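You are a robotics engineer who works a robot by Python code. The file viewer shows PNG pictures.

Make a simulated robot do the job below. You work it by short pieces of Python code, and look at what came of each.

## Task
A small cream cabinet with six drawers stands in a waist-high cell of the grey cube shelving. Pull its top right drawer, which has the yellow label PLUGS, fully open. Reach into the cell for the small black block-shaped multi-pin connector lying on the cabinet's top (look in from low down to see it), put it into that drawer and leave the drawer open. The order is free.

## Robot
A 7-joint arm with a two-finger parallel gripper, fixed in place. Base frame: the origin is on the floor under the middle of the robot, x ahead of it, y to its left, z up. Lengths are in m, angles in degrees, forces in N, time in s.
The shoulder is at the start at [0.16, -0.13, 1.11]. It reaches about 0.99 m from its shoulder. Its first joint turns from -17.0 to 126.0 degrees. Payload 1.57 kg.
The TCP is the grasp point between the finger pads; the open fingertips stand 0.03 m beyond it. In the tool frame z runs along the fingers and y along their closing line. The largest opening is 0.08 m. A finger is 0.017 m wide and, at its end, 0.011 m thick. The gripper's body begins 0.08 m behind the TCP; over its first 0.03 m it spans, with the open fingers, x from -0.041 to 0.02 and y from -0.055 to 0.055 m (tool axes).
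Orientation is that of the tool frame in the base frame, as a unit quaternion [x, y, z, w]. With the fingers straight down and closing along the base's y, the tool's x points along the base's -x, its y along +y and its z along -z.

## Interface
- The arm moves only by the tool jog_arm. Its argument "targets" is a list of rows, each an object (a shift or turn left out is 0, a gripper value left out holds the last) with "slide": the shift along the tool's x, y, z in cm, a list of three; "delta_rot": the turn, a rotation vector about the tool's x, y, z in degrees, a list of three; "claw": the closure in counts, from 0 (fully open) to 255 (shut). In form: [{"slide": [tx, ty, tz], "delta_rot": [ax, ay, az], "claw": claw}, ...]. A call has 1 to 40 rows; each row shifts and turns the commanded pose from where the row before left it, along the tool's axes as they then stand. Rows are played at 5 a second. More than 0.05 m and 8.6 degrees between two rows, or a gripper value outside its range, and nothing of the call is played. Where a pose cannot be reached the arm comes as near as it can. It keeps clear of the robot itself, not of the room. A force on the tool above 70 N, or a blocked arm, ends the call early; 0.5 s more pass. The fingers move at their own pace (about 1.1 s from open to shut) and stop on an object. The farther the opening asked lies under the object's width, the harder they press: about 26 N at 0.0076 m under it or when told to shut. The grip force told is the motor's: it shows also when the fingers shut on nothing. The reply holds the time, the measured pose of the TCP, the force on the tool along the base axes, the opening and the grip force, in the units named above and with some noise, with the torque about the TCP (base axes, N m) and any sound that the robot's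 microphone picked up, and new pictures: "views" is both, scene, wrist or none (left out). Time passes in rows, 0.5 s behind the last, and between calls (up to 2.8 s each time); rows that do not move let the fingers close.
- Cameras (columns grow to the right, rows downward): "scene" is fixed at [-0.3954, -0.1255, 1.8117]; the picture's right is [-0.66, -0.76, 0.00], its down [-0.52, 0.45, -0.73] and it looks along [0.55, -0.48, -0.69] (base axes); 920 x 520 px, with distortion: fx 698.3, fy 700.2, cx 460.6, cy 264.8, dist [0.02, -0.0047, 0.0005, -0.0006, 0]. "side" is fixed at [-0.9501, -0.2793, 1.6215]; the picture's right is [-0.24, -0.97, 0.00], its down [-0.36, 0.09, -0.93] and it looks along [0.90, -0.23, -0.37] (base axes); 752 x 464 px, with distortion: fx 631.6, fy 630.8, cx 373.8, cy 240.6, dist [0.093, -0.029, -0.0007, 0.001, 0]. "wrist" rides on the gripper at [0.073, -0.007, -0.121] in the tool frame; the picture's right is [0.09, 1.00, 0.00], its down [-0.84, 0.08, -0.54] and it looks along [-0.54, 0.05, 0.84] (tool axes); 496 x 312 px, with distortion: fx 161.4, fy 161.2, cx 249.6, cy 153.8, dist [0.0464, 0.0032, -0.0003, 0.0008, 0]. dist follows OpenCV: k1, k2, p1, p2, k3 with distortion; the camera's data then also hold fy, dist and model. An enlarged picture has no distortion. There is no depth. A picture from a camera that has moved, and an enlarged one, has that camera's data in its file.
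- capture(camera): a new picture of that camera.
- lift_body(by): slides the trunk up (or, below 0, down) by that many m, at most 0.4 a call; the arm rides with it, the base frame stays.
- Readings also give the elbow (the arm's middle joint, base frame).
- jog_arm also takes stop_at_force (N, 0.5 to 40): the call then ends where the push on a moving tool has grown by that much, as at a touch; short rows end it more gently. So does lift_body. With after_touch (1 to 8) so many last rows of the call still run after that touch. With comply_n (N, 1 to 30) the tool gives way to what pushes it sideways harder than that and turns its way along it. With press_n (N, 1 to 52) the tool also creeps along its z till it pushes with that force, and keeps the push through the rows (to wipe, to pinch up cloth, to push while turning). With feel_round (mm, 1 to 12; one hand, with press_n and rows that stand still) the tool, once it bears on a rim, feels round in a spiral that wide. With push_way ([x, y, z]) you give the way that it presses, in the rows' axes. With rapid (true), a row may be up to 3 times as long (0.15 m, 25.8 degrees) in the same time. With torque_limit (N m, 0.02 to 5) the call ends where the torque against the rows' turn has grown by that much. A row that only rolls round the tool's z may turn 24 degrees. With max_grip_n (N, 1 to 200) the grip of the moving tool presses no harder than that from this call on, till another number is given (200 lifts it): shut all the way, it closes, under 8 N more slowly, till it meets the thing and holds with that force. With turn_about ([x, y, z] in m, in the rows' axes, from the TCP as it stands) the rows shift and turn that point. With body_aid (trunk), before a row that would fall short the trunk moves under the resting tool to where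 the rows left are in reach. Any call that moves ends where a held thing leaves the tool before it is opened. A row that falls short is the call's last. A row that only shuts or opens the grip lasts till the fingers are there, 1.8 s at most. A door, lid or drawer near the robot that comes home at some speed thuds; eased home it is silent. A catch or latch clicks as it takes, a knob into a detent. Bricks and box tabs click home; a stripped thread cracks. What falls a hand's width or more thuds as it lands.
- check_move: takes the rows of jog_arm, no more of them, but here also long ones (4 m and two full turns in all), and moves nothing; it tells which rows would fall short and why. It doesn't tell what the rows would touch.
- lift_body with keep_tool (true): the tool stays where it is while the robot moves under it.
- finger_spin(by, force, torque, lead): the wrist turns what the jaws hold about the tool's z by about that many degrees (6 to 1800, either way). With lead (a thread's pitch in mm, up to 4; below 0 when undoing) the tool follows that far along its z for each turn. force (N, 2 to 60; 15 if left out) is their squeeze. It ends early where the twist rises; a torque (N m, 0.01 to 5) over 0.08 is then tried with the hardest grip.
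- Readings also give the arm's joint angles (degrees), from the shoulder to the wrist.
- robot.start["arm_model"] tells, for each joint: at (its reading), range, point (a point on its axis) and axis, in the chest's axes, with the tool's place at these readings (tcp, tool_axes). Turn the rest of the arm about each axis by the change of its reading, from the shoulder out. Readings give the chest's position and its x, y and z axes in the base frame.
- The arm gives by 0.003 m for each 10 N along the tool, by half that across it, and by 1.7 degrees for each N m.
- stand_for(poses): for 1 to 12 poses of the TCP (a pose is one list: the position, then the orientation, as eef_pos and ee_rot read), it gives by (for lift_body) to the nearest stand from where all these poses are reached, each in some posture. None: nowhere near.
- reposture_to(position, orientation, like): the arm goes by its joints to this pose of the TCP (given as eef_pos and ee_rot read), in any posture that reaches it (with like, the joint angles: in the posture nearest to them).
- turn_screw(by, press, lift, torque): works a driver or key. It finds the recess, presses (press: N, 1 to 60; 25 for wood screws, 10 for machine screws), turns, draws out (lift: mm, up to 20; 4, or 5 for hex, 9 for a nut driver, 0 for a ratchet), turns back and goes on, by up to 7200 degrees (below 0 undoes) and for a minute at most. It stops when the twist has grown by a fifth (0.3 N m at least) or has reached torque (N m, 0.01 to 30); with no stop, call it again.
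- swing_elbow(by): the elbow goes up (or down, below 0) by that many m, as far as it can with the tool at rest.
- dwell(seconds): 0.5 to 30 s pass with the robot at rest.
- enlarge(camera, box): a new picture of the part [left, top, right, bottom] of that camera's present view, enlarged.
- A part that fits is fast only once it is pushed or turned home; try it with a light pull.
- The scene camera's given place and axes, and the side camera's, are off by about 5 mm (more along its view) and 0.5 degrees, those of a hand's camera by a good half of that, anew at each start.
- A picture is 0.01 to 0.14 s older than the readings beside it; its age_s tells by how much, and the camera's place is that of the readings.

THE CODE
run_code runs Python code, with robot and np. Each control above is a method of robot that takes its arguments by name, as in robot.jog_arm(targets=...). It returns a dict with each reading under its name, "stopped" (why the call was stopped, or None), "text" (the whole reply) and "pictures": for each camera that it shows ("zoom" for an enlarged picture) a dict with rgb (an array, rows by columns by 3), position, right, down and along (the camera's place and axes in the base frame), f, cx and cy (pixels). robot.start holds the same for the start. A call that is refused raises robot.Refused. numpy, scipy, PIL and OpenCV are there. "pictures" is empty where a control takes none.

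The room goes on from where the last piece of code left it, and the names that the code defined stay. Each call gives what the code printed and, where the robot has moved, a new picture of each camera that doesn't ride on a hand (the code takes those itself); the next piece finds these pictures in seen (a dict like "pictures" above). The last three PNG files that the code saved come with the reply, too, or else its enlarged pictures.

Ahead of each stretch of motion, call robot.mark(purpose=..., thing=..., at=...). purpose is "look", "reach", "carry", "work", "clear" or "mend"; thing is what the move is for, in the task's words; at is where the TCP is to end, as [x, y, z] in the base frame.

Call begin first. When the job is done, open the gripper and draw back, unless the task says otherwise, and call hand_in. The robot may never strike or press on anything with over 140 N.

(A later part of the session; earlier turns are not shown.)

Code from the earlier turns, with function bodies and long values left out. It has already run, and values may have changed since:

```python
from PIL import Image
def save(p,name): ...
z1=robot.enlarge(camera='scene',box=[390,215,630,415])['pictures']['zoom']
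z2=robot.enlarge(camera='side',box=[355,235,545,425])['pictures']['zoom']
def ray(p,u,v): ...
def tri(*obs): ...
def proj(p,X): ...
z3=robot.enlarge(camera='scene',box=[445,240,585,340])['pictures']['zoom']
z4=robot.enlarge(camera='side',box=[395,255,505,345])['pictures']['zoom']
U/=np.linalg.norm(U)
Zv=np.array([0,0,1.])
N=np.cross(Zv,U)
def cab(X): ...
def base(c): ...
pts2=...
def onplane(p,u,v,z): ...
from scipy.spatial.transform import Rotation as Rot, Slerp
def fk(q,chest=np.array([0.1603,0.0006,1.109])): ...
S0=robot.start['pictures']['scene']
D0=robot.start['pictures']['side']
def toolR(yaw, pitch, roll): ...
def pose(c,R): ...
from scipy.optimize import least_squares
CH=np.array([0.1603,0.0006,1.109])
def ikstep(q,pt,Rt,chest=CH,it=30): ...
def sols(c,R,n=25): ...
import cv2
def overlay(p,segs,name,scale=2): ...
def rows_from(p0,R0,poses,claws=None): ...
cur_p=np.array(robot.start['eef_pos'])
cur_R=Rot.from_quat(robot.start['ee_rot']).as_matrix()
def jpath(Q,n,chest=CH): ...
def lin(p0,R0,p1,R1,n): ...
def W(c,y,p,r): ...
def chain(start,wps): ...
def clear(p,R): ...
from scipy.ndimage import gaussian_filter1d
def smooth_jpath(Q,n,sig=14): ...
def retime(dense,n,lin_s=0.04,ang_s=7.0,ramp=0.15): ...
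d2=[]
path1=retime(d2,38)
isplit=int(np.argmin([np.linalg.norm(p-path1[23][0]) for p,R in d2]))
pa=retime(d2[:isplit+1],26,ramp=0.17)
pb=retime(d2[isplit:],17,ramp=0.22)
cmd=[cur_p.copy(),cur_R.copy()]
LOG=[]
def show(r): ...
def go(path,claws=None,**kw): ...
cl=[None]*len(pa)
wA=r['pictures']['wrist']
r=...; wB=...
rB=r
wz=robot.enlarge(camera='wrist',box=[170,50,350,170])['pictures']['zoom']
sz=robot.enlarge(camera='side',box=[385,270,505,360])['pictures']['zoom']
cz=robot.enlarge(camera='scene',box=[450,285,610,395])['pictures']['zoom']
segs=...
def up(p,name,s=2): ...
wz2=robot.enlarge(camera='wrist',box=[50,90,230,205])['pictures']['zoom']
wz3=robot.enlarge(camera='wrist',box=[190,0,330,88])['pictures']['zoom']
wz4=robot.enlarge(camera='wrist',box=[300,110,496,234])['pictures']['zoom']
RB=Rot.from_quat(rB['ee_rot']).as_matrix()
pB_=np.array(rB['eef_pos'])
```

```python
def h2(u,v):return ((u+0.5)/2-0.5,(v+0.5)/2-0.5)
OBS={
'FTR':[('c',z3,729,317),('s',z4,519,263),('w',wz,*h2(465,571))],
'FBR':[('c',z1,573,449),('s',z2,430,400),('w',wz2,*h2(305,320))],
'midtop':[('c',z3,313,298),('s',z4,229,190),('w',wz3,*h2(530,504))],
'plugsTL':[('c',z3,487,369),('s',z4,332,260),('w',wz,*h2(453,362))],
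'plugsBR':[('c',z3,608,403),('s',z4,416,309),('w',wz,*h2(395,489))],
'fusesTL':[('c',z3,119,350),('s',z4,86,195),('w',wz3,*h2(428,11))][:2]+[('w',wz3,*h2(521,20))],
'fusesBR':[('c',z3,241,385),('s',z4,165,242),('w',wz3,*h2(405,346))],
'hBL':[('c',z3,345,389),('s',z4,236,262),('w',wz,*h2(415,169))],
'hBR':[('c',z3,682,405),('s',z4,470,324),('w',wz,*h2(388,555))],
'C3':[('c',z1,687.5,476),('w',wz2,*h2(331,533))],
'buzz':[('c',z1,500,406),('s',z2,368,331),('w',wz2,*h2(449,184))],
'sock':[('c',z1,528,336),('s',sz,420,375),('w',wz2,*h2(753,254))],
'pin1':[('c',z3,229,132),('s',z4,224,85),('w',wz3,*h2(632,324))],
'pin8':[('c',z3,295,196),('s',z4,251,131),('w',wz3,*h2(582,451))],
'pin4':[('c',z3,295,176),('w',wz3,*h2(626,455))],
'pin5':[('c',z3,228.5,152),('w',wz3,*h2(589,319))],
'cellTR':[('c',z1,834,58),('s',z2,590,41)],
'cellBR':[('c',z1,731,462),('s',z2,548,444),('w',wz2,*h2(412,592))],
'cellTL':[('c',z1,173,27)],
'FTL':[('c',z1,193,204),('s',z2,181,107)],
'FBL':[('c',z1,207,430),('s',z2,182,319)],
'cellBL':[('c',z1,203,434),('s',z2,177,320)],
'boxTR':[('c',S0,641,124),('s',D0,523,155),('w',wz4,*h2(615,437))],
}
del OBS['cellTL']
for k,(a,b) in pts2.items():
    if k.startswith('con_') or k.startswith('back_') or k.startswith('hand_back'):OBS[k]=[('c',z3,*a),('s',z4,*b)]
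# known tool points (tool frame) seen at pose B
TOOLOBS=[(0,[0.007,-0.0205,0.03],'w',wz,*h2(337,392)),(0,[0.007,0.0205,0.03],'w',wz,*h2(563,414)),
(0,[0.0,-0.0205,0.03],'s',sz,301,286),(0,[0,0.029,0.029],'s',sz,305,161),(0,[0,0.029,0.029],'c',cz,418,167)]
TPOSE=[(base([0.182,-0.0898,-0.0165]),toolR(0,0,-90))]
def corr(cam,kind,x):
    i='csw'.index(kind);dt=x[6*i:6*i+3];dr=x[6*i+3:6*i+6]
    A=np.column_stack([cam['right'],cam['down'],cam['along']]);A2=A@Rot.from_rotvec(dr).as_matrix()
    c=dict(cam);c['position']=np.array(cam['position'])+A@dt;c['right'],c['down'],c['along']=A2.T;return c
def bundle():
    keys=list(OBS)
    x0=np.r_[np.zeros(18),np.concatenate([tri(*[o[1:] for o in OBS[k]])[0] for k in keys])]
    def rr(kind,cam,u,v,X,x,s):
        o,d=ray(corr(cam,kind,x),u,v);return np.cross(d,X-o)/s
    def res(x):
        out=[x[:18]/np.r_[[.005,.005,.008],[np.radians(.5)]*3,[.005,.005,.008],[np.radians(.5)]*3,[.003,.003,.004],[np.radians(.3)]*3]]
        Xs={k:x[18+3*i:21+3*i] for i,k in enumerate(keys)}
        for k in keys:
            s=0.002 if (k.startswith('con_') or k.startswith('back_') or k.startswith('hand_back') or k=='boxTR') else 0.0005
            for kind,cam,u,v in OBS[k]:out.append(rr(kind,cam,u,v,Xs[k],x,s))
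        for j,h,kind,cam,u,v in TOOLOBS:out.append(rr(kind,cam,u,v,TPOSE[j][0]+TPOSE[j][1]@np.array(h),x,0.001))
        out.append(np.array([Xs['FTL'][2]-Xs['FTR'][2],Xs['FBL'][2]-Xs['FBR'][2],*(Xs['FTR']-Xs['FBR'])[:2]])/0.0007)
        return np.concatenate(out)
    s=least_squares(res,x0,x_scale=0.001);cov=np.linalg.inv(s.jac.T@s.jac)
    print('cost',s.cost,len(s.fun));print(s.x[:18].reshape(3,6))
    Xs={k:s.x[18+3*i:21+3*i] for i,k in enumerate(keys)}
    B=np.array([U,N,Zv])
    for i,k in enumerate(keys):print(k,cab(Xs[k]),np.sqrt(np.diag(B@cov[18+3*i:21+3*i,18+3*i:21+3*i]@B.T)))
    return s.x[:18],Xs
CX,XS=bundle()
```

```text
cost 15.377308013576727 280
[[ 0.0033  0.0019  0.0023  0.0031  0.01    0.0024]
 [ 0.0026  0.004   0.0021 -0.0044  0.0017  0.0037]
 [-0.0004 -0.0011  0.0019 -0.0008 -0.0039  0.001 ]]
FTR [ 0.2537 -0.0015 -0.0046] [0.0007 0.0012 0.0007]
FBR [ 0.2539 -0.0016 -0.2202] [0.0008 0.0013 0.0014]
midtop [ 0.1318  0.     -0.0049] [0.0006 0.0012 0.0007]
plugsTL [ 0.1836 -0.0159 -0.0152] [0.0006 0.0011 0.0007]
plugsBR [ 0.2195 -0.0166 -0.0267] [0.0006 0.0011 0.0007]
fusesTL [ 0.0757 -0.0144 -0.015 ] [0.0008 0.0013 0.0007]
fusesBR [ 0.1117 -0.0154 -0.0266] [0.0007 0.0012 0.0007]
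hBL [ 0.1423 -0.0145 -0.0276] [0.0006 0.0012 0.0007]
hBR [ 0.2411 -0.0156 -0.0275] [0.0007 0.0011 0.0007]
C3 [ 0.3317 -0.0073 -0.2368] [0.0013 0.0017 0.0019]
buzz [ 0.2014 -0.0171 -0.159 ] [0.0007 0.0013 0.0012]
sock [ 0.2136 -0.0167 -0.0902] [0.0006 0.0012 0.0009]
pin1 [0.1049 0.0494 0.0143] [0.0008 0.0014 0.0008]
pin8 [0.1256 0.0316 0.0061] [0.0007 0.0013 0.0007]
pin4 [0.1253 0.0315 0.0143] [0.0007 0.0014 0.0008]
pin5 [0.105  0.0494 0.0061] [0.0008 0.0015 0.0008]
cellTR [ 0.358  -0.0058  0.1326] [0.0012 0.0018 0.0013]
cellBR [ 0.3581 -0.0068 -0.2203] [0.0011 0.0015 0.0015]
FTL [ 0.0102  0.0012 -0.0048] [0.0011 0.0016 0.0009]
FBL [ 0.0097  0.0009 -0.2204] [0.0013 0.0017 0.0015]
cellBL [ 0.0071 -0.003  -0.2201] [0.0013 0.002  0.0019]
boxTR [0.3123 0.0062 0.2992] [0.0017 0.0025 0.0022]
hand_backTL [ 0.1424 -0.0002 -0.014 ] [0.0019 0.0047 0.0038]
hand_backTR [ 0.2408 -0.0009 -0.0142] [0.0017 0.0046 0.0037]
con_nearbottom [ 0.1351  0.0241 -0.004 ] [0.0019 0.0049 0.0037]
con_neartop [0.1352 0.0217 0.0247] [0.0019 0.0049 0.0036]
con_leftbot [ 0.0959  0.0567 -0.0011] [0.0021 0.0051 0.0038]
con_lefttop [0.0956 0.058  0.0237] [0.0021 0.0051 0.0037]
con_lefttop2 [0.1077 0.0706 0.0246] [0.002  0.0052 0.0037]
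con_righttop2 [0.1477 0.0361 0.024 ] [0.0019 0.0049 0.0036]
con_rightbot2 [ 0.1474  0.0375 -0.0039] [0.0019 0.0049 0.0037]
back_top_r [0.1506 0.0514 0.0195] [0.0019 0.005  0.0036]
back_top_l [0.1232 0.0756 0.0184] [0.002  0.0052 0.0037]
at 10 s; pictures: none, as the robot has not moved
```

```python
O=XS['FTL'].copy();U=XS['FTR']-XS['FTL'];U[2]=0;U/=np.linalg.norm(U);N=np.cross(Zv,U)
print(O,U,N)
for k in XS:print(k,cab(XS[k]))
print('cmd',cab(cmd[0]))
v=cab(XS['pin8'])+cab(XS['pin4'])-cab(XS['pin1'])-cab(XS['pin5']);print('conn yaw',np.degrees(np.arctan2(-v[1],v[0])))
seq=chain(cmd,[(W([0.1817,-0.033,-0.016],0,0,-90),1),(W([0.1817,-0.195,-0.016],0,0,-90),4),(W([0.16,-0.18,0.04],5,10,-105),3),(W([0.11,-0.08,0.06],20,25,-150),6),(W([0.075,-0.01,0.045],35,30,-180),6),(W([0.103,0.035,0.024],35,30,-180),3),(W([0.103,0.02,0.05],33,30,-180),2),(W([0.15,-0.07,0.06],15,40,-180),5),(W([0.1817,-0.08,0.04],0,55,-180),4),(W([0.1817,-0.07,-0.03],0,55,-180),2)])
for dz in (0,-0.2):
    q=np.array(rB['joint angles']);ch=CH.copy()
    for z in np.linspace(0,dz,10):
        ch=CH+[0,0,z];q,e=ikstep(q,*cmd,chest=ch)
    print(dz)
    for p,R in seq:
        q,e=ikstep(q,p,R,chest=ch);print('  ',np.round(cab(p),3),np.round(q),np.round(cab(fk(q,ch)[2][3]),2),'%.4f'%e)
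print(robot.check_move(targets=rows_from(*cmd,seq))['text'])
print(robot.stand_for(poses=[list(map(float,p))+list(map(float,Rot.from_matrix(R).as_quat())) for p,R in seq[1::3]])['text'])
sh=robot.enlarge(camera='side',box=[310,285,470,415])['pictures']['zoom'];save(sh,'a.png')
```

```text
[ 0.2166 -0.5668  1.0447] [-0.707  -0.7072  0.    ] [ 0.7072 -0.707   0.    ]
FTR [ 0.2436 -0.      0.0002]
FBR [ 0.2437 -0.0001 -0.2154]
midtop [ 0.1216  0.0002 -0.0001]
plugsTL [ 0.1736 -0.0151 -0.0104]
plugsBR [ 0.2095 -0.0154 -0.0219]
fusesTL [ 0.0656 -0.0149 -0.0102]
fusesBR [ 0.1017 -0.0155 -0.0218]
hBL [ 0.1323 -0.0142 -0.0227]
hBR [ 0.2311 -0.0142 -0.0227]
C3 [ 0.3216 -0.0049 -0.232 ]
buzz [ 0.1914 -0.0162 -0.1542]
sock [ 0.2036 -0.0156 -0.0853]
pin1 [0.0942 0.0493 0.0192]
pin8 [0.115  0.0317 0.0109]
pin4 [0.1148 0.0316 0.0191]
pin5 [0.0942 0.0493 0.0109]
cellTR [ 0.3479 -0.0031  0.1374]
cellBR [ 0.348  -0.0041 -0.2154]
FTL [0. 0. 0.]
FBL [-0.0005 -0.0003 -0.2156]
cellBL [-0.0031 -0.0043 -0.2152]
boxTR [0.302  0.0084 0.304 ]
hand_backTL [ 0.1322  0.0001 -0.0092]
hand_backTR [ 0.2306  0.0005 -0.0094]
con_nearbottom [0.1247 0.0243 0.0009]
con_neartop [0.1248 0.0219 0.0295]
con_leftbot [0.085  0.0565 0.0037]
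con_lefttop [0.0847 0.0577 0.0285]
con_lefttop2 [0.0967 0.0705 0.0295]
con_righttop2 [0.1371 0.0364 0.0288]
con_rightbot2 [0.1368 0.0378 0.0009]
back_top_r [0.1398 0.0517 0.0243]
back_top_l [0.1121 0.0757 0.0233]
cmd [ 0.1718 -0.0893 -0.0117]
conn yaw 40.41732494007372
0
   [ 0.182 -0.033 -0.016] [110.  48. -17. 117. 107.  98. -71.] [ 0.03 -0.22  0.31] 0.0000
   [ 0.182 -0.073 -0.016] [113.  48. -19. 118. 103. 101. -72.] [ 0.04 -0.24  0.31] 0.0000
   [ 0.182 -0.114 -0.016] [116.  48. -21. 118.  98. 104. -73.] [ 0.04 -0.26  0.31] 0.0000
   [ 0.182 -0.154 -0.016] [120.  49. -24. 118.  94. 107. -74.] [ 0.05 -0.28  0.3 ] 0.0000
   [ 0.182 -0.195 -0.016] [123.  50. -26. 117.  90. 110. -75.] [ 0.06 -0.3   0.3 ] 0.0000
   [ 0.174 -0.19   0.003] [121.  45. -28. 121.  90. 106. -78.] [ 0.03 -0.29  0.33] 0.0000
   [ 0.167 -0.185  0.021] [118.  40. -30. 124.  90. 103. -80.] [ 0.01 -0.29  0.35] 0.0000
   [ 0.16 -0.18  0.04] [115.  35. -32. 127.  90.  98. -83.] [-0.02 -0.28  0.38] 0.0000
   [ 0.152 -0.163  0.043] [112.  31. -33. 129.  92.  93. -88.] [-0.04 -0.28  0.39] 0.0000
   [ 0.143 -0.147  0.047] [108.  27. -34. 132.  94.  87. -93.] [-0.07 -0.27  0.41] 0.0000
   [ 0.135 -0.13   0.05 ] [104.  24. -34. 134.  96.  80. -99.] [-0.09 -0.27  0.42] 0.0000
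   [ 0.127 -0.113  0.053] [  99.   20.  -34.  137.   99.   74. -104.] [-0.12 -0.27  0.43] 0.0000
   [ 0.118 -0.097  0.057] [  95.   17.  -34.  139.  103.   67. -111.] [-0.14 -0.27  0.44] 0.0000
   [ 0.11 -0.08  0.06] [  90.   13.  -33.  141.  108.   59. -118.] [-0.17 -0.28  0.45] 0.0000
   [ 0.104 -0.068  0.058] [  87.   12.  -33.  142.  113.   55. -123.] [-0.18 -0.28  0.45] 0.0000
   [ 0.098 -0.057  0.055] [  84.   11.  -32.  143.  118.   50. -129.] [-0.18 -0.28  0.45] 0.0000
   [ 0.092 -0.045  0.052] [  81.   10.  -31.  144.  124.   46. -135.] [-0.19 -0.28  0.46] 0.0000
   [ 0.087 -0.033  0.05 ] [  78.    9.  -30.  144.  131.   42. -142.] [-0.2  -0.28  0.46] 0.0000
   [ 0.081 -0.022  0.047] [  74.    9.  -29.  145.  139.   39. -150.] [-0.2  -0.27  0.46] 0.0000
   [ 0.075 -0.01   0.045] [  70.    9.  -29.  145.  148.   37. -159.] [-0.21 -0.27  0.46] 0.0000
   [0.084 0.005 0.038] [  70.   12.  -29.  142.  149.   38. -159.] [-0.2  -0.25  0.45] 0.0000
   [0.094 0.02  0.031] [  70.   15.  -28.  140.  150.   38. -158.] [-0.19 -0.23  0.44] 0.0000
   [0.103 0.035 0.024] [  70.   18.  -28.  137.  150.   39. -157.] [-0.19 -0.21  0.44] 0.0000
   [0.103 0.028 0.037] [  71.   16.  -27.  138.  146.   37. -155.] [-0.19 -0.23  0.44] 0.0000
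   [0.103 0.02  0.05 ] [  72.   13.  -27.  138.  142.   36. -153.] [-0.19 -0.25  0.45] 0.0000
   [0.112 0.002 0.052] [  78.   13.  -27.  136.  128.   36. -146.] [-0.19 -0.26  0.45] 0.0000
   [ 0.122 -0.016  0.054] [  82.   12.  -27.  134.  114.   38. -139.] [-0.18 -0.26  0.45] 0.0000
   [ 0.131 -0.034  0.056] [  86.   13.  -28.  132.  102.   41. -132.] [-0.18 -0.27  0.45] 0.0000
   [ 0.141 -0.052  0.058] [  88.   13.  -29.  129.   92.   44. -128.] [-0.17 -0.27  0.45] 0.0000
   [ 0.15 -0.07  0.06] [  91.   15.  -31.  126.   84.   49. -124.] [-0.16 -0.27  0.45] 0.0000
   [ 0.158 -0.072  0.055] [  91.   17.  -31.  122.   77.   50. -121.] [-0.15 -0.26  0.44] 0.0000
   [ 0.166 -0.075  0.05 ] [  91.   19.  -32.  119.   70.   53. -118.] [-0.14 -0.25  0.44] 0.0000
   [ 0.174 -0.077  0.045] [  91.   21.  -33.  115.   64.   55. -115.] [-0.13 -0.24  0.43] 0.0000
   [ 0.182 -0.08   0.04 ] [  91.   23.  -33.  111.   59.   57. -114.] [-0.12 -0.23  0.42] 0.0000
   [ 0.182 -0.075  0.005] [  92.   27.  -32.  112.   63.   55. -118.] [-0.1  -0.22  0.41] 0.0000
   [ 0.182 -0.07  -0.03 ] [  93.   30.  -30.  114.   68.   53. -123.] [-0.08 -0.21  0.4 ] 0.0000
-0.2
   [ 0.182 -0.033 -0.016] [106.  24. -21. 115. 102.  90. -47.] [-0.09 -0.27  0.22] 0.0000
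   [ 0.182 -0.073 -0.016] [109.  23. -23. 116.  99.  94. -47.] [-0.09 -0.28  0.22] 0.0000
   [ 0.182 -0.114 -0.016] [113.  23. -25. 117.  96.  98. -48.] [-0.08 -0.29  0.22] 0.0000
   [ 0.182 -0.154 -0.016] [116.  24. -27. 117.  92. 102. -48.] [-0.08 -0.3   0.22] 0.0000
   [ 0.182 -0.195 -0.016] [120.  25. -29. 116.  89. 107. -49.] [-0.07 -0.32  0.22] 0.0000
   [ 0.174 -0.19   0.003] [118.  20. -30. 116.  87. 102. -50.] [-0.1  -0.32  0.23] 0.0000
   [ 0.167 -0.185  0.021] [116.  15. -31. 117.  85.  97. -51.] [-0.13 -0.32  0.24] 0.0000
   [ 0.16 -0.18  0.04] [113.  10. -32. 117.  83.  91. -51.] [-0.16 -0.33  0.26] 0.0000
   [ 0.152 -0.163  0.043] [111.   7. -31. 118.  82.  85. -55.] [-0.19 -0.33  0.26] 0.0000
   [ 0.143 -0.147  0.047] [108.   3. -30. 119.  80.  77. -59.] [-0.21 -0.34  0.27] 0.0000
   [ 0.135 -0.13   0.05 ] [105.  -1. -28. 121.  79.  70. -62.] [-0.23 -0.35  0.27] 0.0000
   [ 0.127 -0.113  0.053] [103.  -4. -26. 122.  77.  62. -66.] [-0.25 -0.36  0.27] 0.0000
   [ 0.118 -0.097  0.057] [101.  -7. -23. 123.  76.  55. -68.] [-0.27 -0.37  0.27] 0.0000
   [ 0.11 -0.08  0.06] [ 99.  -9. -19. 123.  75.  47. -71.] [-0.28 -0.38  0.27] 0.0000
   [ 0.104 -0.068  0.058] [ 98. -10. -17. 124.  74.  42. -72.] [-0.29 -0.38  0.27] 0.0000
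   [ 0.098 -0.057  0.055] [ 97. -11. -14. 125.  73.  36. -73.] [-0.3  -0.38  0.27] 0.0000
   [ 0.092 -0.045  0.052] [ 96. -12. -12. 125.  71.  31. -74.] [-0.3  -0.38  0.27] 0.0000
   [ 0.087 -0.033  0.05 ] [ 95. -12.  -9. 126.  69.  26. -74.] [-0.3  -0.38  0.27] 0.0000
   [ 0.081 -0.022  0.047] [ 95. -13.  -6. 126.  67.  21. -73.] [-0.3  -0.38  0.27] 0.0000
   [ 0.075 -0.01   0.045] [ 95. -12.  -2. 126.  63.  16. -72.] [-0.31 -0.38  0.27] 0.0001
   [0.084 0.005 0.038] [ 93. -10.  -3. 125.  67.  14. -75.] [-0.29 -0.37  0.27] 0.0000
   [0.094 0.02  0.031] [ 91.  -7.  -4. 124.  72.  13. -79.] [-0.27 -0.36  0.27] 0.0000
   [0.103 0.035 0.024] [ 90.  -4.  -4. 122.  77.  12. -84.] [-0.26 -0.34  0.27] 0.0001
   [0.103 0.028 0.037] [ 91.  -5.  -4. 121.  69.  15. -77.] [-0.27 -0.35  0.27] 0.0000
   [0.103 0.02  0.05 ] [ 92.  -7.  -5. 120.  64.  18. -73.] [-0.27 -0.36  0.27] 0.0000
   [0.112 0.002 0.052] [ 94.  -6.  -7. 118.  61.  26. -74.] [-0.27 -0.36  0.27] 0.0000
   [ 0.122 -0.016  0.054] [ 96.  -5. -10. 116.  58.  33. -76.] [-0.26 -0.35  0.27] 0.0000
   [ 0.131 -0.034  0.056] [ 98.  -4. -12. 113.  56.  41. -78.] [-0.26 -0.35  0.27] 0.0000
   [ 0.141 -0.052  0.058] [100.  -2. -15. 110.  54.  48. -80.] [-0.25 -0.34  0.27] 0.0000
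   [ 0.15 -0.07  0.06] [101.  -0. -17. 107.  52.  55. -82.] [-0.23 -0.34  0.27] 0.0000
   [ 0.158 -0.072  0.055] [102.   3. -17. 103.  49.  60. -83.] [-0.22 -0.33  0.27] 0.0000
   [ 0.166 -0.075  0.05 ] [102.   5. -18.  98.  45.  65. -83.] [-0.2  -0.32  0.26] 0.0000
   [ 0.174 -0.077  0.045] [103.   8. -18.  94.  42.  69. -84.] [-0.18 -0.31  0.26] 0.0000
   [ 0.182 -0.08   0.04 ] [103.  11. -18.  90.  39.  73. -85.] [-0.17 -0.3   0.25] 0.0000
   [ 0.182 -0.075  0.005] [103.  12. -17.  95.  40.  69. -88.] [-0.16 -0.29  0.25] 0.0000
   [ 0.182 -0.07  -0.03 ] [103.  13. -17.  98.  42.  64. -91.] [-0.15 -0.29  0.25] 0.0000
every row is in reach
by: 0.0
at 10 s; pictures: scene, side, a.png
```

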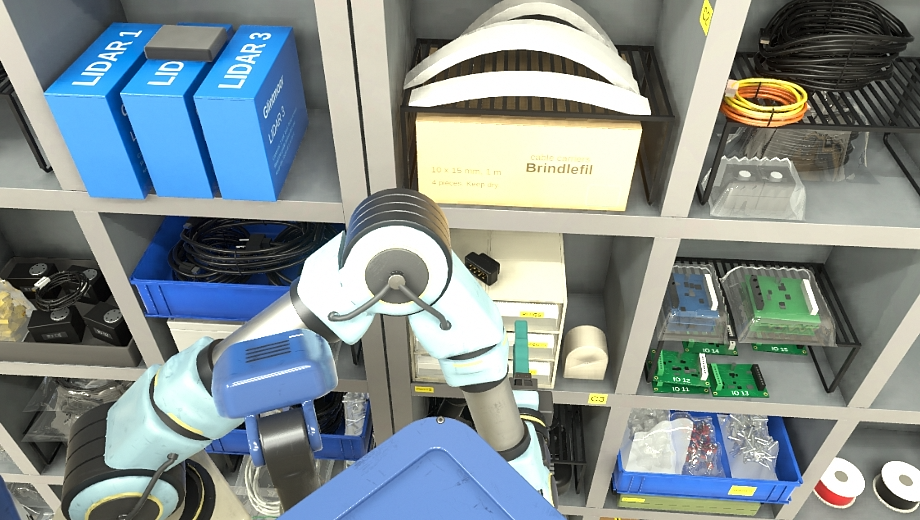

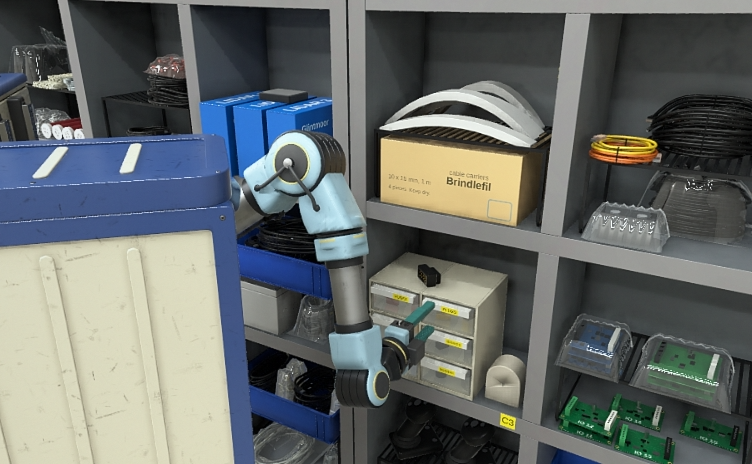

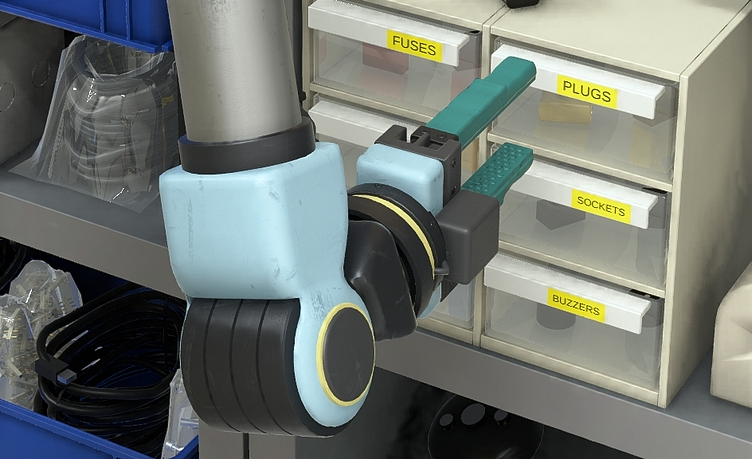

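```python
def spline(wps,n,ramp=0.25,sig=10,**kw):
    # smooth path from the commanded pose through the waypoints
    Ws=[(cmd[0].copy(),cmd[1].copy())]+list(wps);dense=[Ws[0]]
    L=[np.hypot(np.linalg.norm(b[0]-a[0])/0.04,np.degrees(Rot.from_matrix(a[1].T@b[1]).magnitude())/7) for a,b in zip(Ws[:-1],Ws[1:])]
    for a,b,l in zip(Ws[:-1],Ws[1:],L):dense+=lin(*a,*b,max(2,int(round(300*l/sum(L)))))
    Pp=np.array([d[0] for d in dense]);Qq=np.array([Rot.from_matrix(d[1]).as_quat() for d in dense])
    for i in range(1,len(Qq)):
        if Qq[i]@Qq[i-1]<0:Qq[i]*=-1
    X=np.hstack([Pp,Qq]);pad=np.vstack([2*X[0]-X[100:0:-1],X,2*X[-1]-X[-2:-102:-1]]);X=gaussian_filter1d(pad,sig,axis=0)[100:-100]
    dense=[(x[:3],Rot.from_quat(x[3:]).as_matrix()) for x in X]
    return retime(dense,n,ramp=ramp,**kw)
HU,HZ=0.1817,-0.016
p2=spline([W([HU,-0.056,HZ],0,0,-90),W([HU,-0.0335,HZ],0,0,-90)],8,ramp=0.4,sig=20)
r=go(p2,views='wrist');rC=r
wzC=robot.enlarge(camera='wrist',box=[200,90,300,170])['pictures']['zoom'];up(wzC,'a.png')
szC=robot.enlarge(camera='side',box=[385,270,505,360])['pictures']['zoom'];save(szC,'b.png')
czC=robot.enlarge(camera='scene',box=[450,270,604,357])['pictures']['zoom'];save(czC,'c.png')
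```

```text
t 12.0 stopped None cab [ 0.1843 -0.0343 -0.0149] cmd [ 0.1817 -0.0335 -0.016 ] rot err 0.08
  F(u,n,z) [-0.1  0.1  0.6] grip 0.0411 0.1 q [110.2, 47.7, -16.7, 116.9, 106.5, 97.6, -70.9] elbow [ 0.0284 -0.224   0.3106] chest [0.1598, 0.0002, 1.1091]
   ["joints allow a turn about the tool's z of: [240.0, -100.0]"]
at 12 s; pictures: scene, side, a.png, b.png, c.png
```

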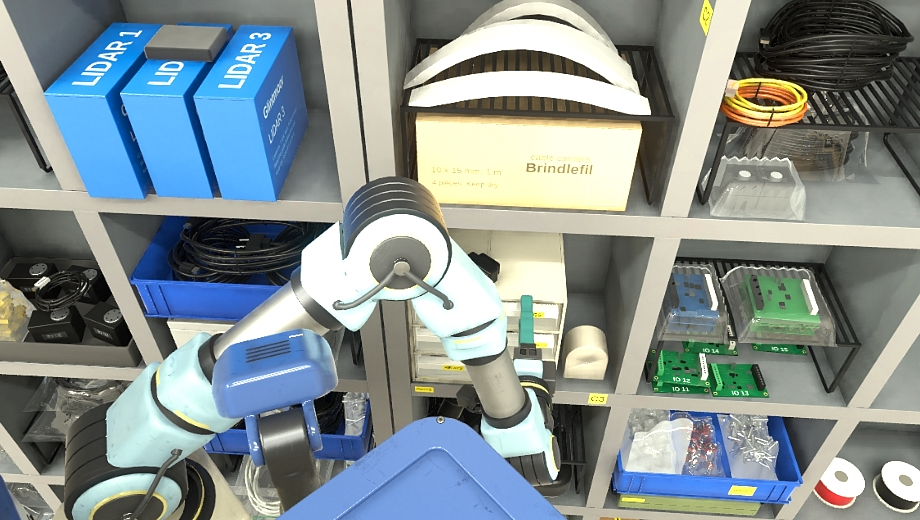

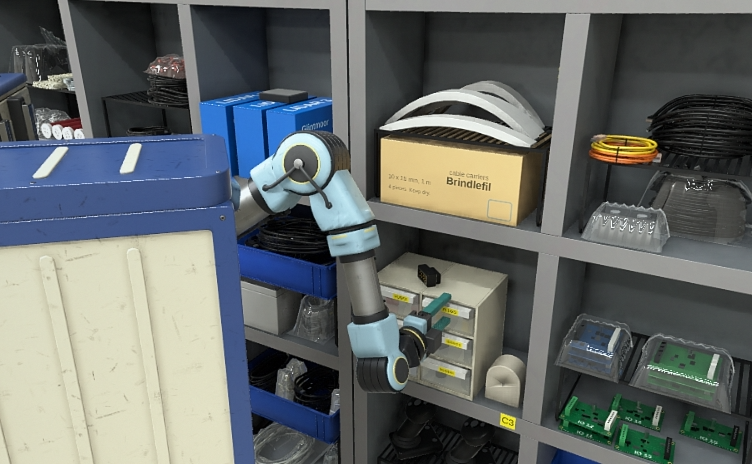

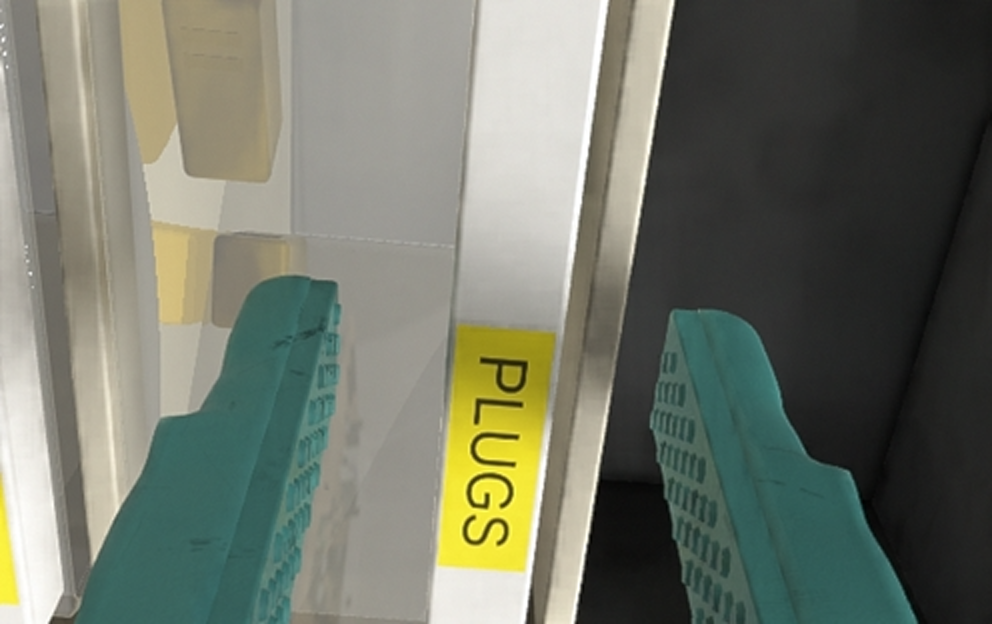

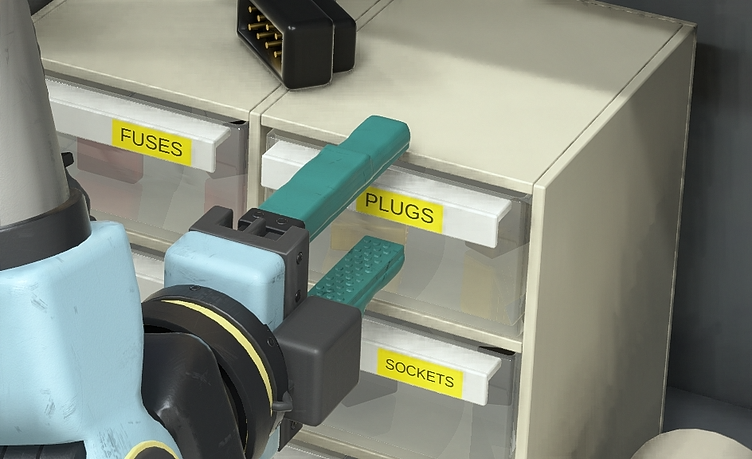

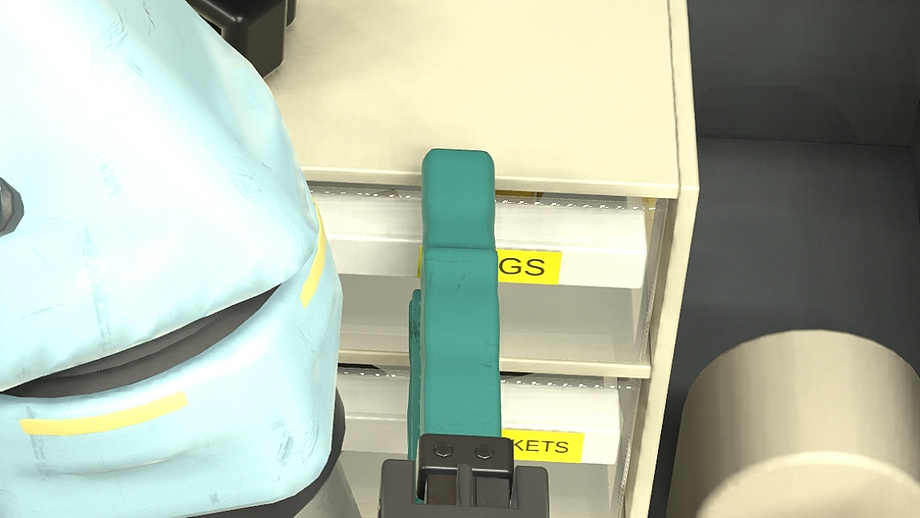

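```python
def cc(c):return corr(c,'c',CX)
def cs(c):return corr(c,'s',CX)
def cw(c):return corr(c,'w',CX)
X,e=tri((cc(czC),458,150),(cs(szC),388,118));print(cab(X),e)
X2,e=tri((cw(wzC),*h2(338,284)),(cs(szC),366,237));print(cab(X2),e)
print(proj(cw(wzC),XS['plugsTL'])*2,proj(cw(wzC),XS['plugsBR'])*2)
if -0.008<cab(X2)[1]<-0.001:
    r=go([tuple(cmd)],[255],views='wrist')
    up(robot.enlarge(camera='wrist',box=[200,90,300,170])['pictures']['zoom'],'a.png')
    save(robot.enlarge(camera='side',box=[385,270,505,360])['pictures']['zoom'],'b.png')
```

```text
[ 0.1814 -0.0065  0.0161] [5.1861489596138625e-05, 5.186148959598807e-05]
[ 0.1738 -0.0054 -0.0378] [0.0002423987558460073, 0.0002423987558459646]
[555.3894 335.1782] [439.4958 569.1229]
t 13.0 stopped None cab [ 0.1846 -0.0339 -0.0148] cmd [ 0.1817 -0.0335 -0.016 ] rot err 0.08
  F(u,n,z) [ 0.1 -0.  -0.3] grip 0.0132 26.7 q [110.2, 47.7, -16.7, 116.8, 106.5, 97.5, -70.8] elbow [ 0.0284 -0.224   0.3106] chest [0.1598, 0.0002, 1.1091]
   ['mean force: [0.07, 0.11, -0.29]', "joints allow a turn about the tool's z of: [240.0, -100.0]"]
at 13 s; pictures: scene, side, a.png, b.png
```

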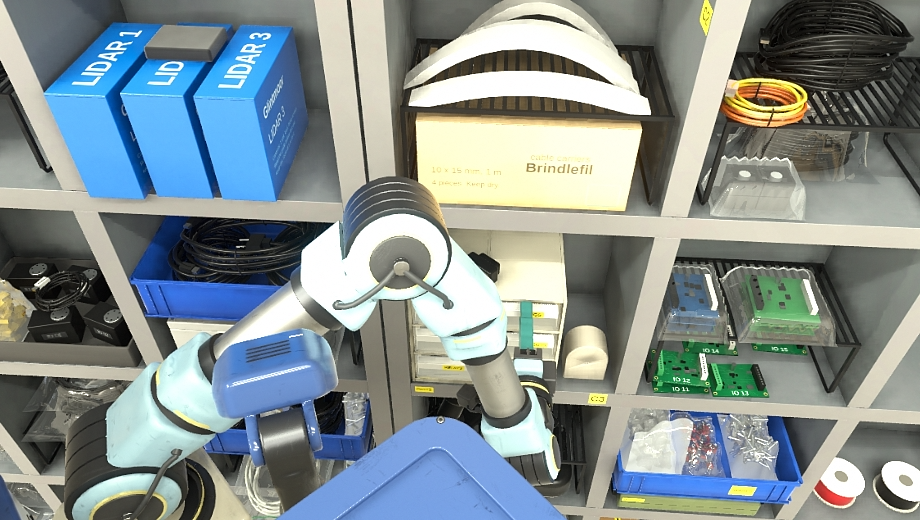

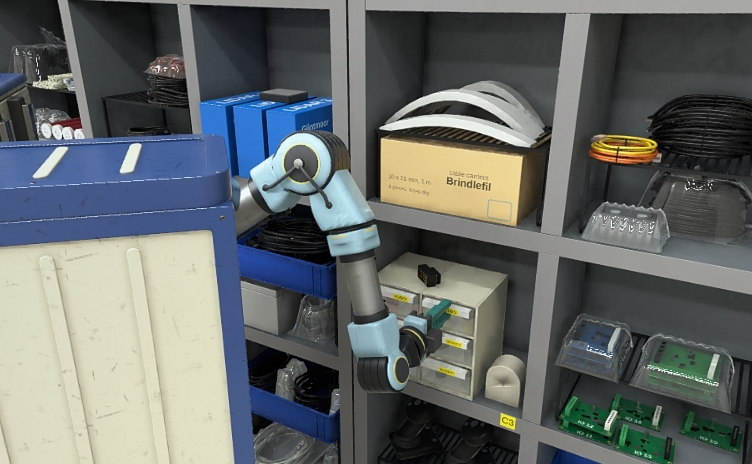

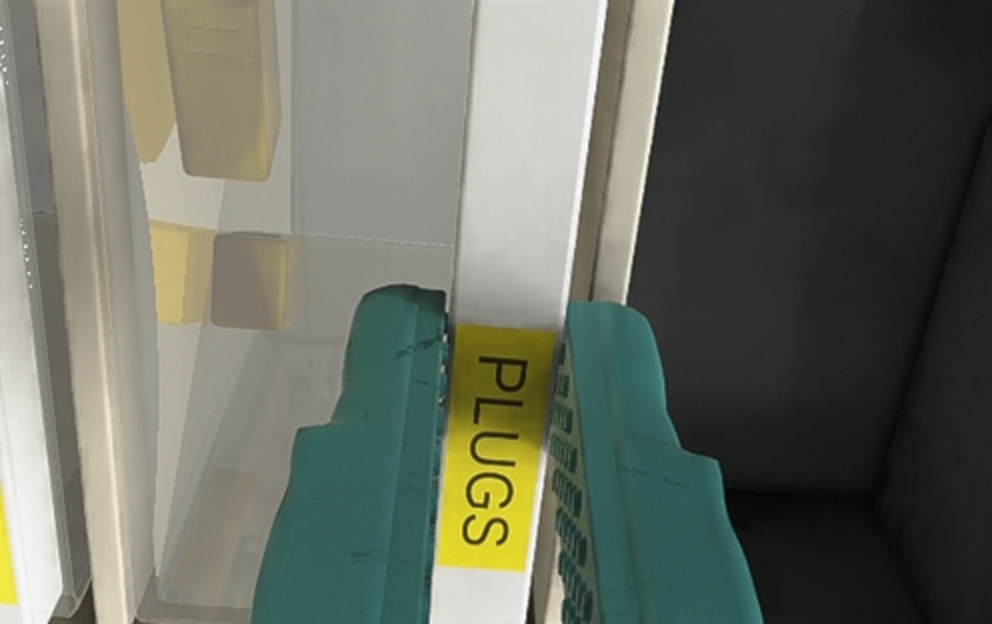

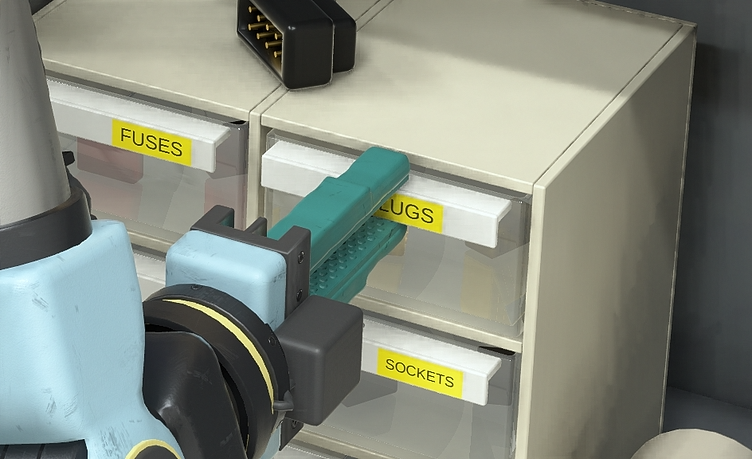

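```python
robot.mark(purpose='work',thing='top right drawer (PLUGS)',at=[float(v) for v in base([HU,-0.165,HZ])])
steps=[0.002,0.003]+[0.005]*19
ns=-0.0335-np.cumsum(steps)
r=go([W([HU,n,HZ],0,0,-90) for n in ns],stop_at_force=7,views='wrist')
up(r['pictures']['wrist'],'a.png')
szD=robot.enlarge(camera='side',box=[365,255,525,365])['pictures']['zoom'];save(szD,'b.png')
czD=robot.enlarge(camera='scene',box=[440,265,620,385])['pictures']['zoom'];save(czD,'c.png')
```

```text
t 17.7 stopped None cab [ 0.1827 -0.1336 -0.0155] cmd [ 0.1817 -0.1335 -0.016 ] rot err 0.18
  F(u,n,z) [-2.8  1.1  2.9] grip 0.0131 25.8 q [117.9, 48.6, -22.5, 118.2, 96.2, 105.6, -73.5] elbow [ 0.05   -0.268   0.3071] chest [0.1599, 0.0004, 1.1091]
   ["joints allow a turn about the tool's z of: [200.0, -100.0]"]
at 18 s; pictures: scene, side, a.png, b.png, c.png
```

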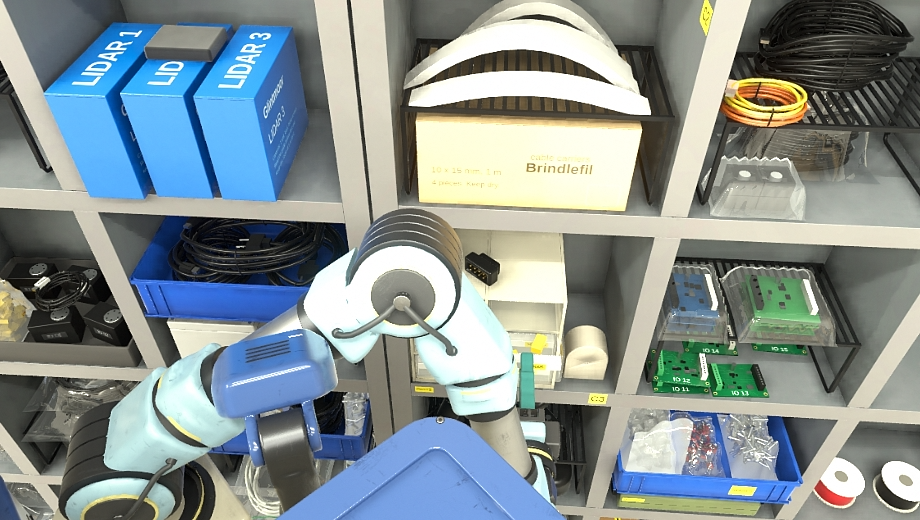

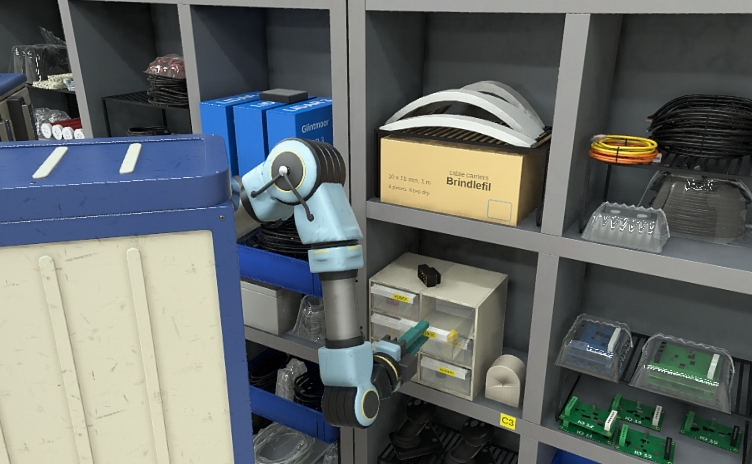

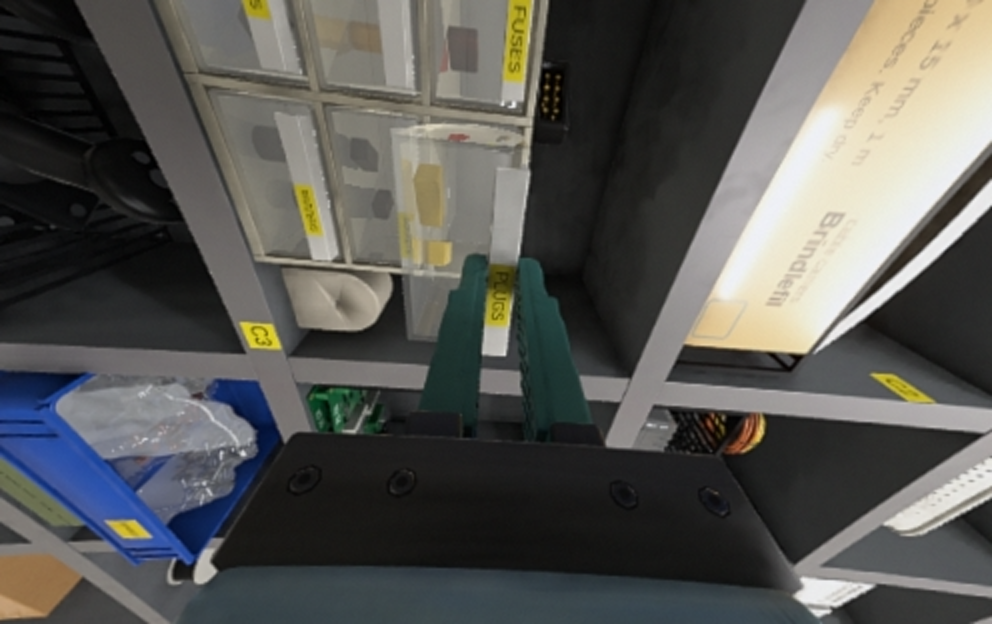

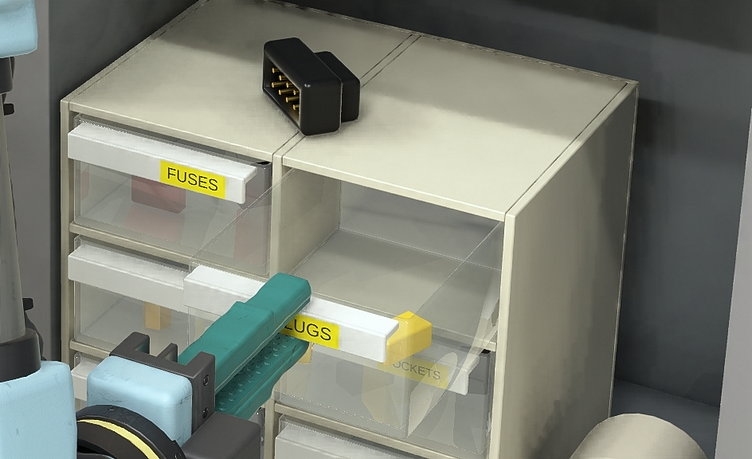

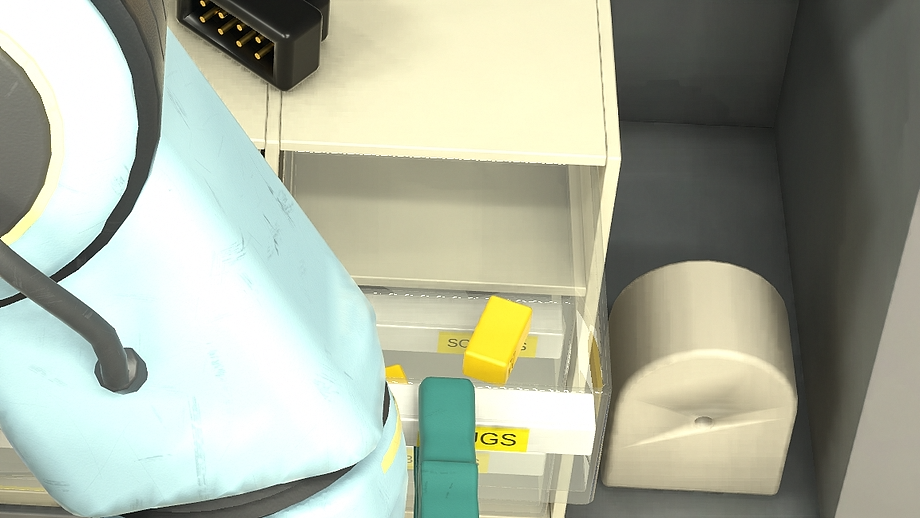

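```python
print('rear wall',cab(onplane(cs(szD),341,229,O[2]-0.066)))
ns=-0.1335-0.002*np.arange(1,22)
r=go([W([HU-0.0006*min(1,(i+1)/10),n,HZ+0.0006*min(1,(i+1)/10)],0,0,-90) for i,n in enumerate(ns)],stop_at_force=4,views='wrist')
print(r['text'])
up(robot.enlarge(camera='wrist',box=[170,40,330,190])['pictures']['zoom'],'a.png')
szE=robot.enlarge(camera='side',box=[365,255,525,365])['pictures']['zoom'];save(szE,'b.png')
czE=robot.enlarge(camera='scene',box=[440,265,620,385])['pictures']['zoom'];save(czE,'c.png')
```

```text
rear wall [ 0.1294  0.0604 -0.066 ]
t 22.4 stopped None cab [ 0.1816 -0.1757 -0.0142] cmd [ 0.1811 -0.1755 -0.0154] rot err 0.14
  F(u,n,z) [-0.9 -0.4 -0.2] grip 0.0132 26.1 q [118.7, 50.0, -28.2, 118.1, 93.2, 111.1, -74.5] elbow [ 0.0535 -0.2711  0.2998] chest [0.1598, 0.0002, 1.1088]
   ["joints allow a turn about the tool's z of: [240.0, -90.0]"]
time: 22.4
eef_pos: [-0.0361, -0.571, 1.0305]
ee_rot: [0.654, 0.27, 0.27, 0.653]
wrist_force: [0.4, 0.9, -0.2]
moment: [-0.1, 0.02, 0.04]
grip_width: 0.0132
grip_force: 26.1
joint angles: [118.7, 50.0, -28.2, 118.1, 93.2, 111.1, -74.5]
elbow: [-0.013, -0.4129, 1.3445]
joints allow a turn about the tool's z of: [240.0, -90.0]
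trunk travel left (down, up): [-0.685, 0.105]
chest position: [0.1598, 0.0002, 1.1088]
chest axes: [[1.0, 0.0, 0.0], [0.0, 1.0, 0.0005], [0.0, -0.0005, 1.0]]
at 22 s; pictures: scene, side, a.png, b.png, c.png
```

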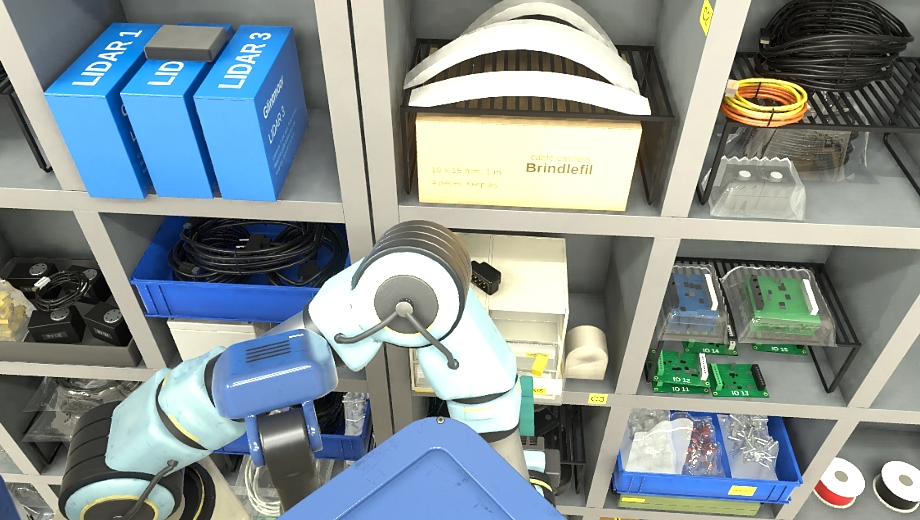

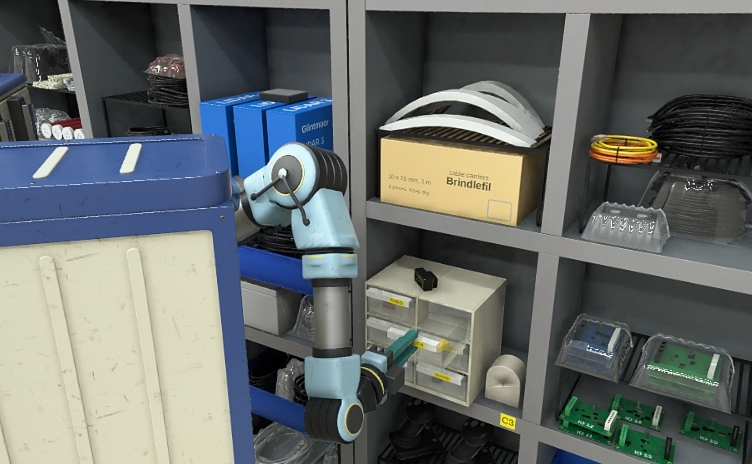

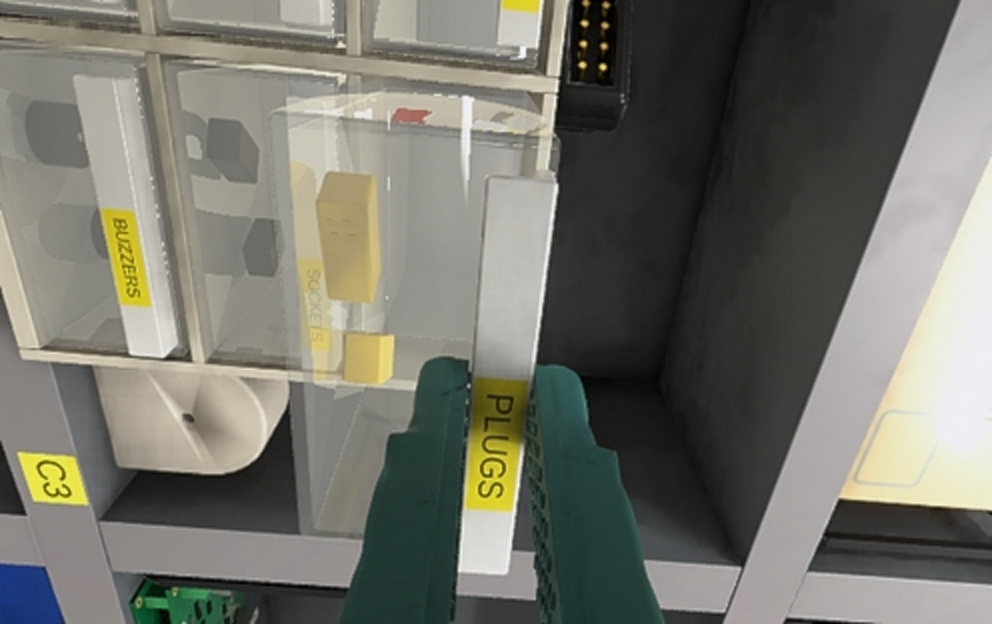

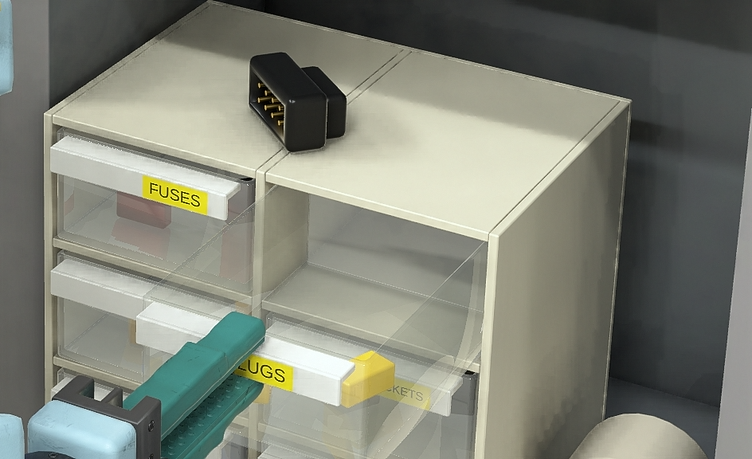

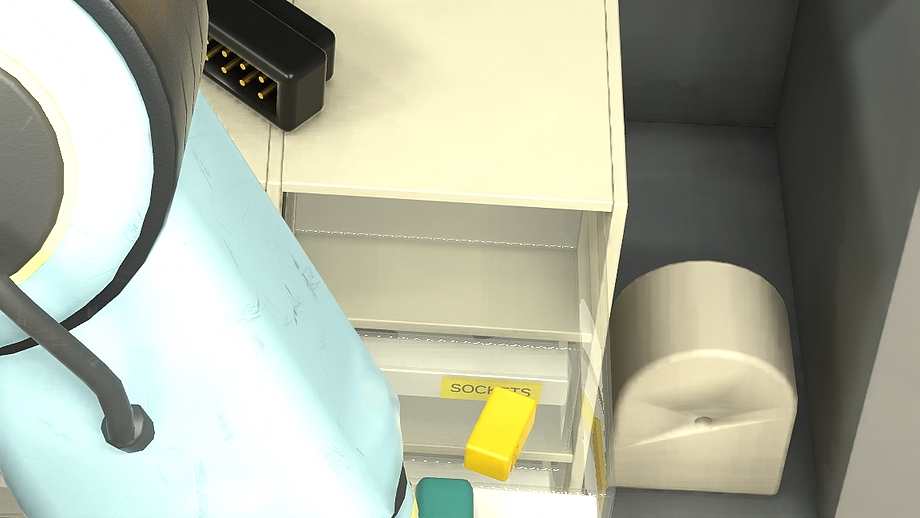

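```python
szF=robot.enlarge(camera='side',box=[355,235,545,425])['pictures']['zoom'];save(szF,'a.png')
czF=robot.enlarge(camera='scene',box=[390,215,630,415])['pictures']['zoom'];save(czF,'b.png')
for k,(a,b) in {'FTR':((627,205),(497,237)),'mid':((275,184),(261,171)),'con_nearbottom':((287,131),(290,152))}.items():
    X,e=tri((cc(czE),*a),(cs(szE),*b));print('now',k,cab(X),np.round(e,4),cab(onplane(cc(czE),*a,O[2])),cab(onplane(cs(szE),*b,O[2])))
for k,(a,b) in {'FTR':((621,159),(513,216)),'mid':((272,143),(277,154)),'con_nearbottom':((284,91),(305,135))}.items():
    X,e=tri((cc(czD),*a),(cs(szD),*b));print('before',k,cab(X),np.round(e,4),cab(onplane(cc(czD),*a,O[2])),cab(onplane(cs(szD),*b,O[2])))
print('FTL',cab(onplane(cs(szD),61,100,O[2])),cab(onplane(cs(szE),44,114,O[2])))
print('BTR',cab(onplane(cs(szD),638,82,O[2])),cab(onplane(cs(szE),631,100,O[2])))
```

```text
now FTR [ 0.2447 -0.0231  0.0002] [0.0003 0.0003] [ 0.245  -0.0225  0.    ] [ 0.2445 -0.0231  0.    ]
now mid [ 0.1236 -0.0212  0.0011] [0.0004 0.0004] [ 0.1233 -0.0207  0.    ] [ 0.1227 -0.0188  0.    ]
now con_nearbottom [0.1267 0.004  0.0013] [0.0001 0.0001] [0.1267 0.0054 0.    ] [0.1255 0.0062 0.    ]
before FTR [ 0.2437 -0.0017  0.0008] [0.0003 0.0003] [ 0.244  -0.0006  0.    ] [ 0.2431 -0.0006  0.    ]
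before mid [ 0.1219 -0.0013  0.0009] [0.0005 0.0005] [ 0.1216 -0.0009  0.    ] [0.1211 0.0011 0.    ]
before con_nearbottom [0.125  0.0237 0.0016] [0. 0.] [0.125  0.0253 0.    ] [0.1236 0.0266 0.    ]
FTL [0.0001 0.0002 0.    ] [ 0.0012 -0.0179  0.    ]
BTR [0.243  0.1673 0.    ] [0.2473 0.1451 0.    ]
at 22 s; pictures: a.png, b.png
```

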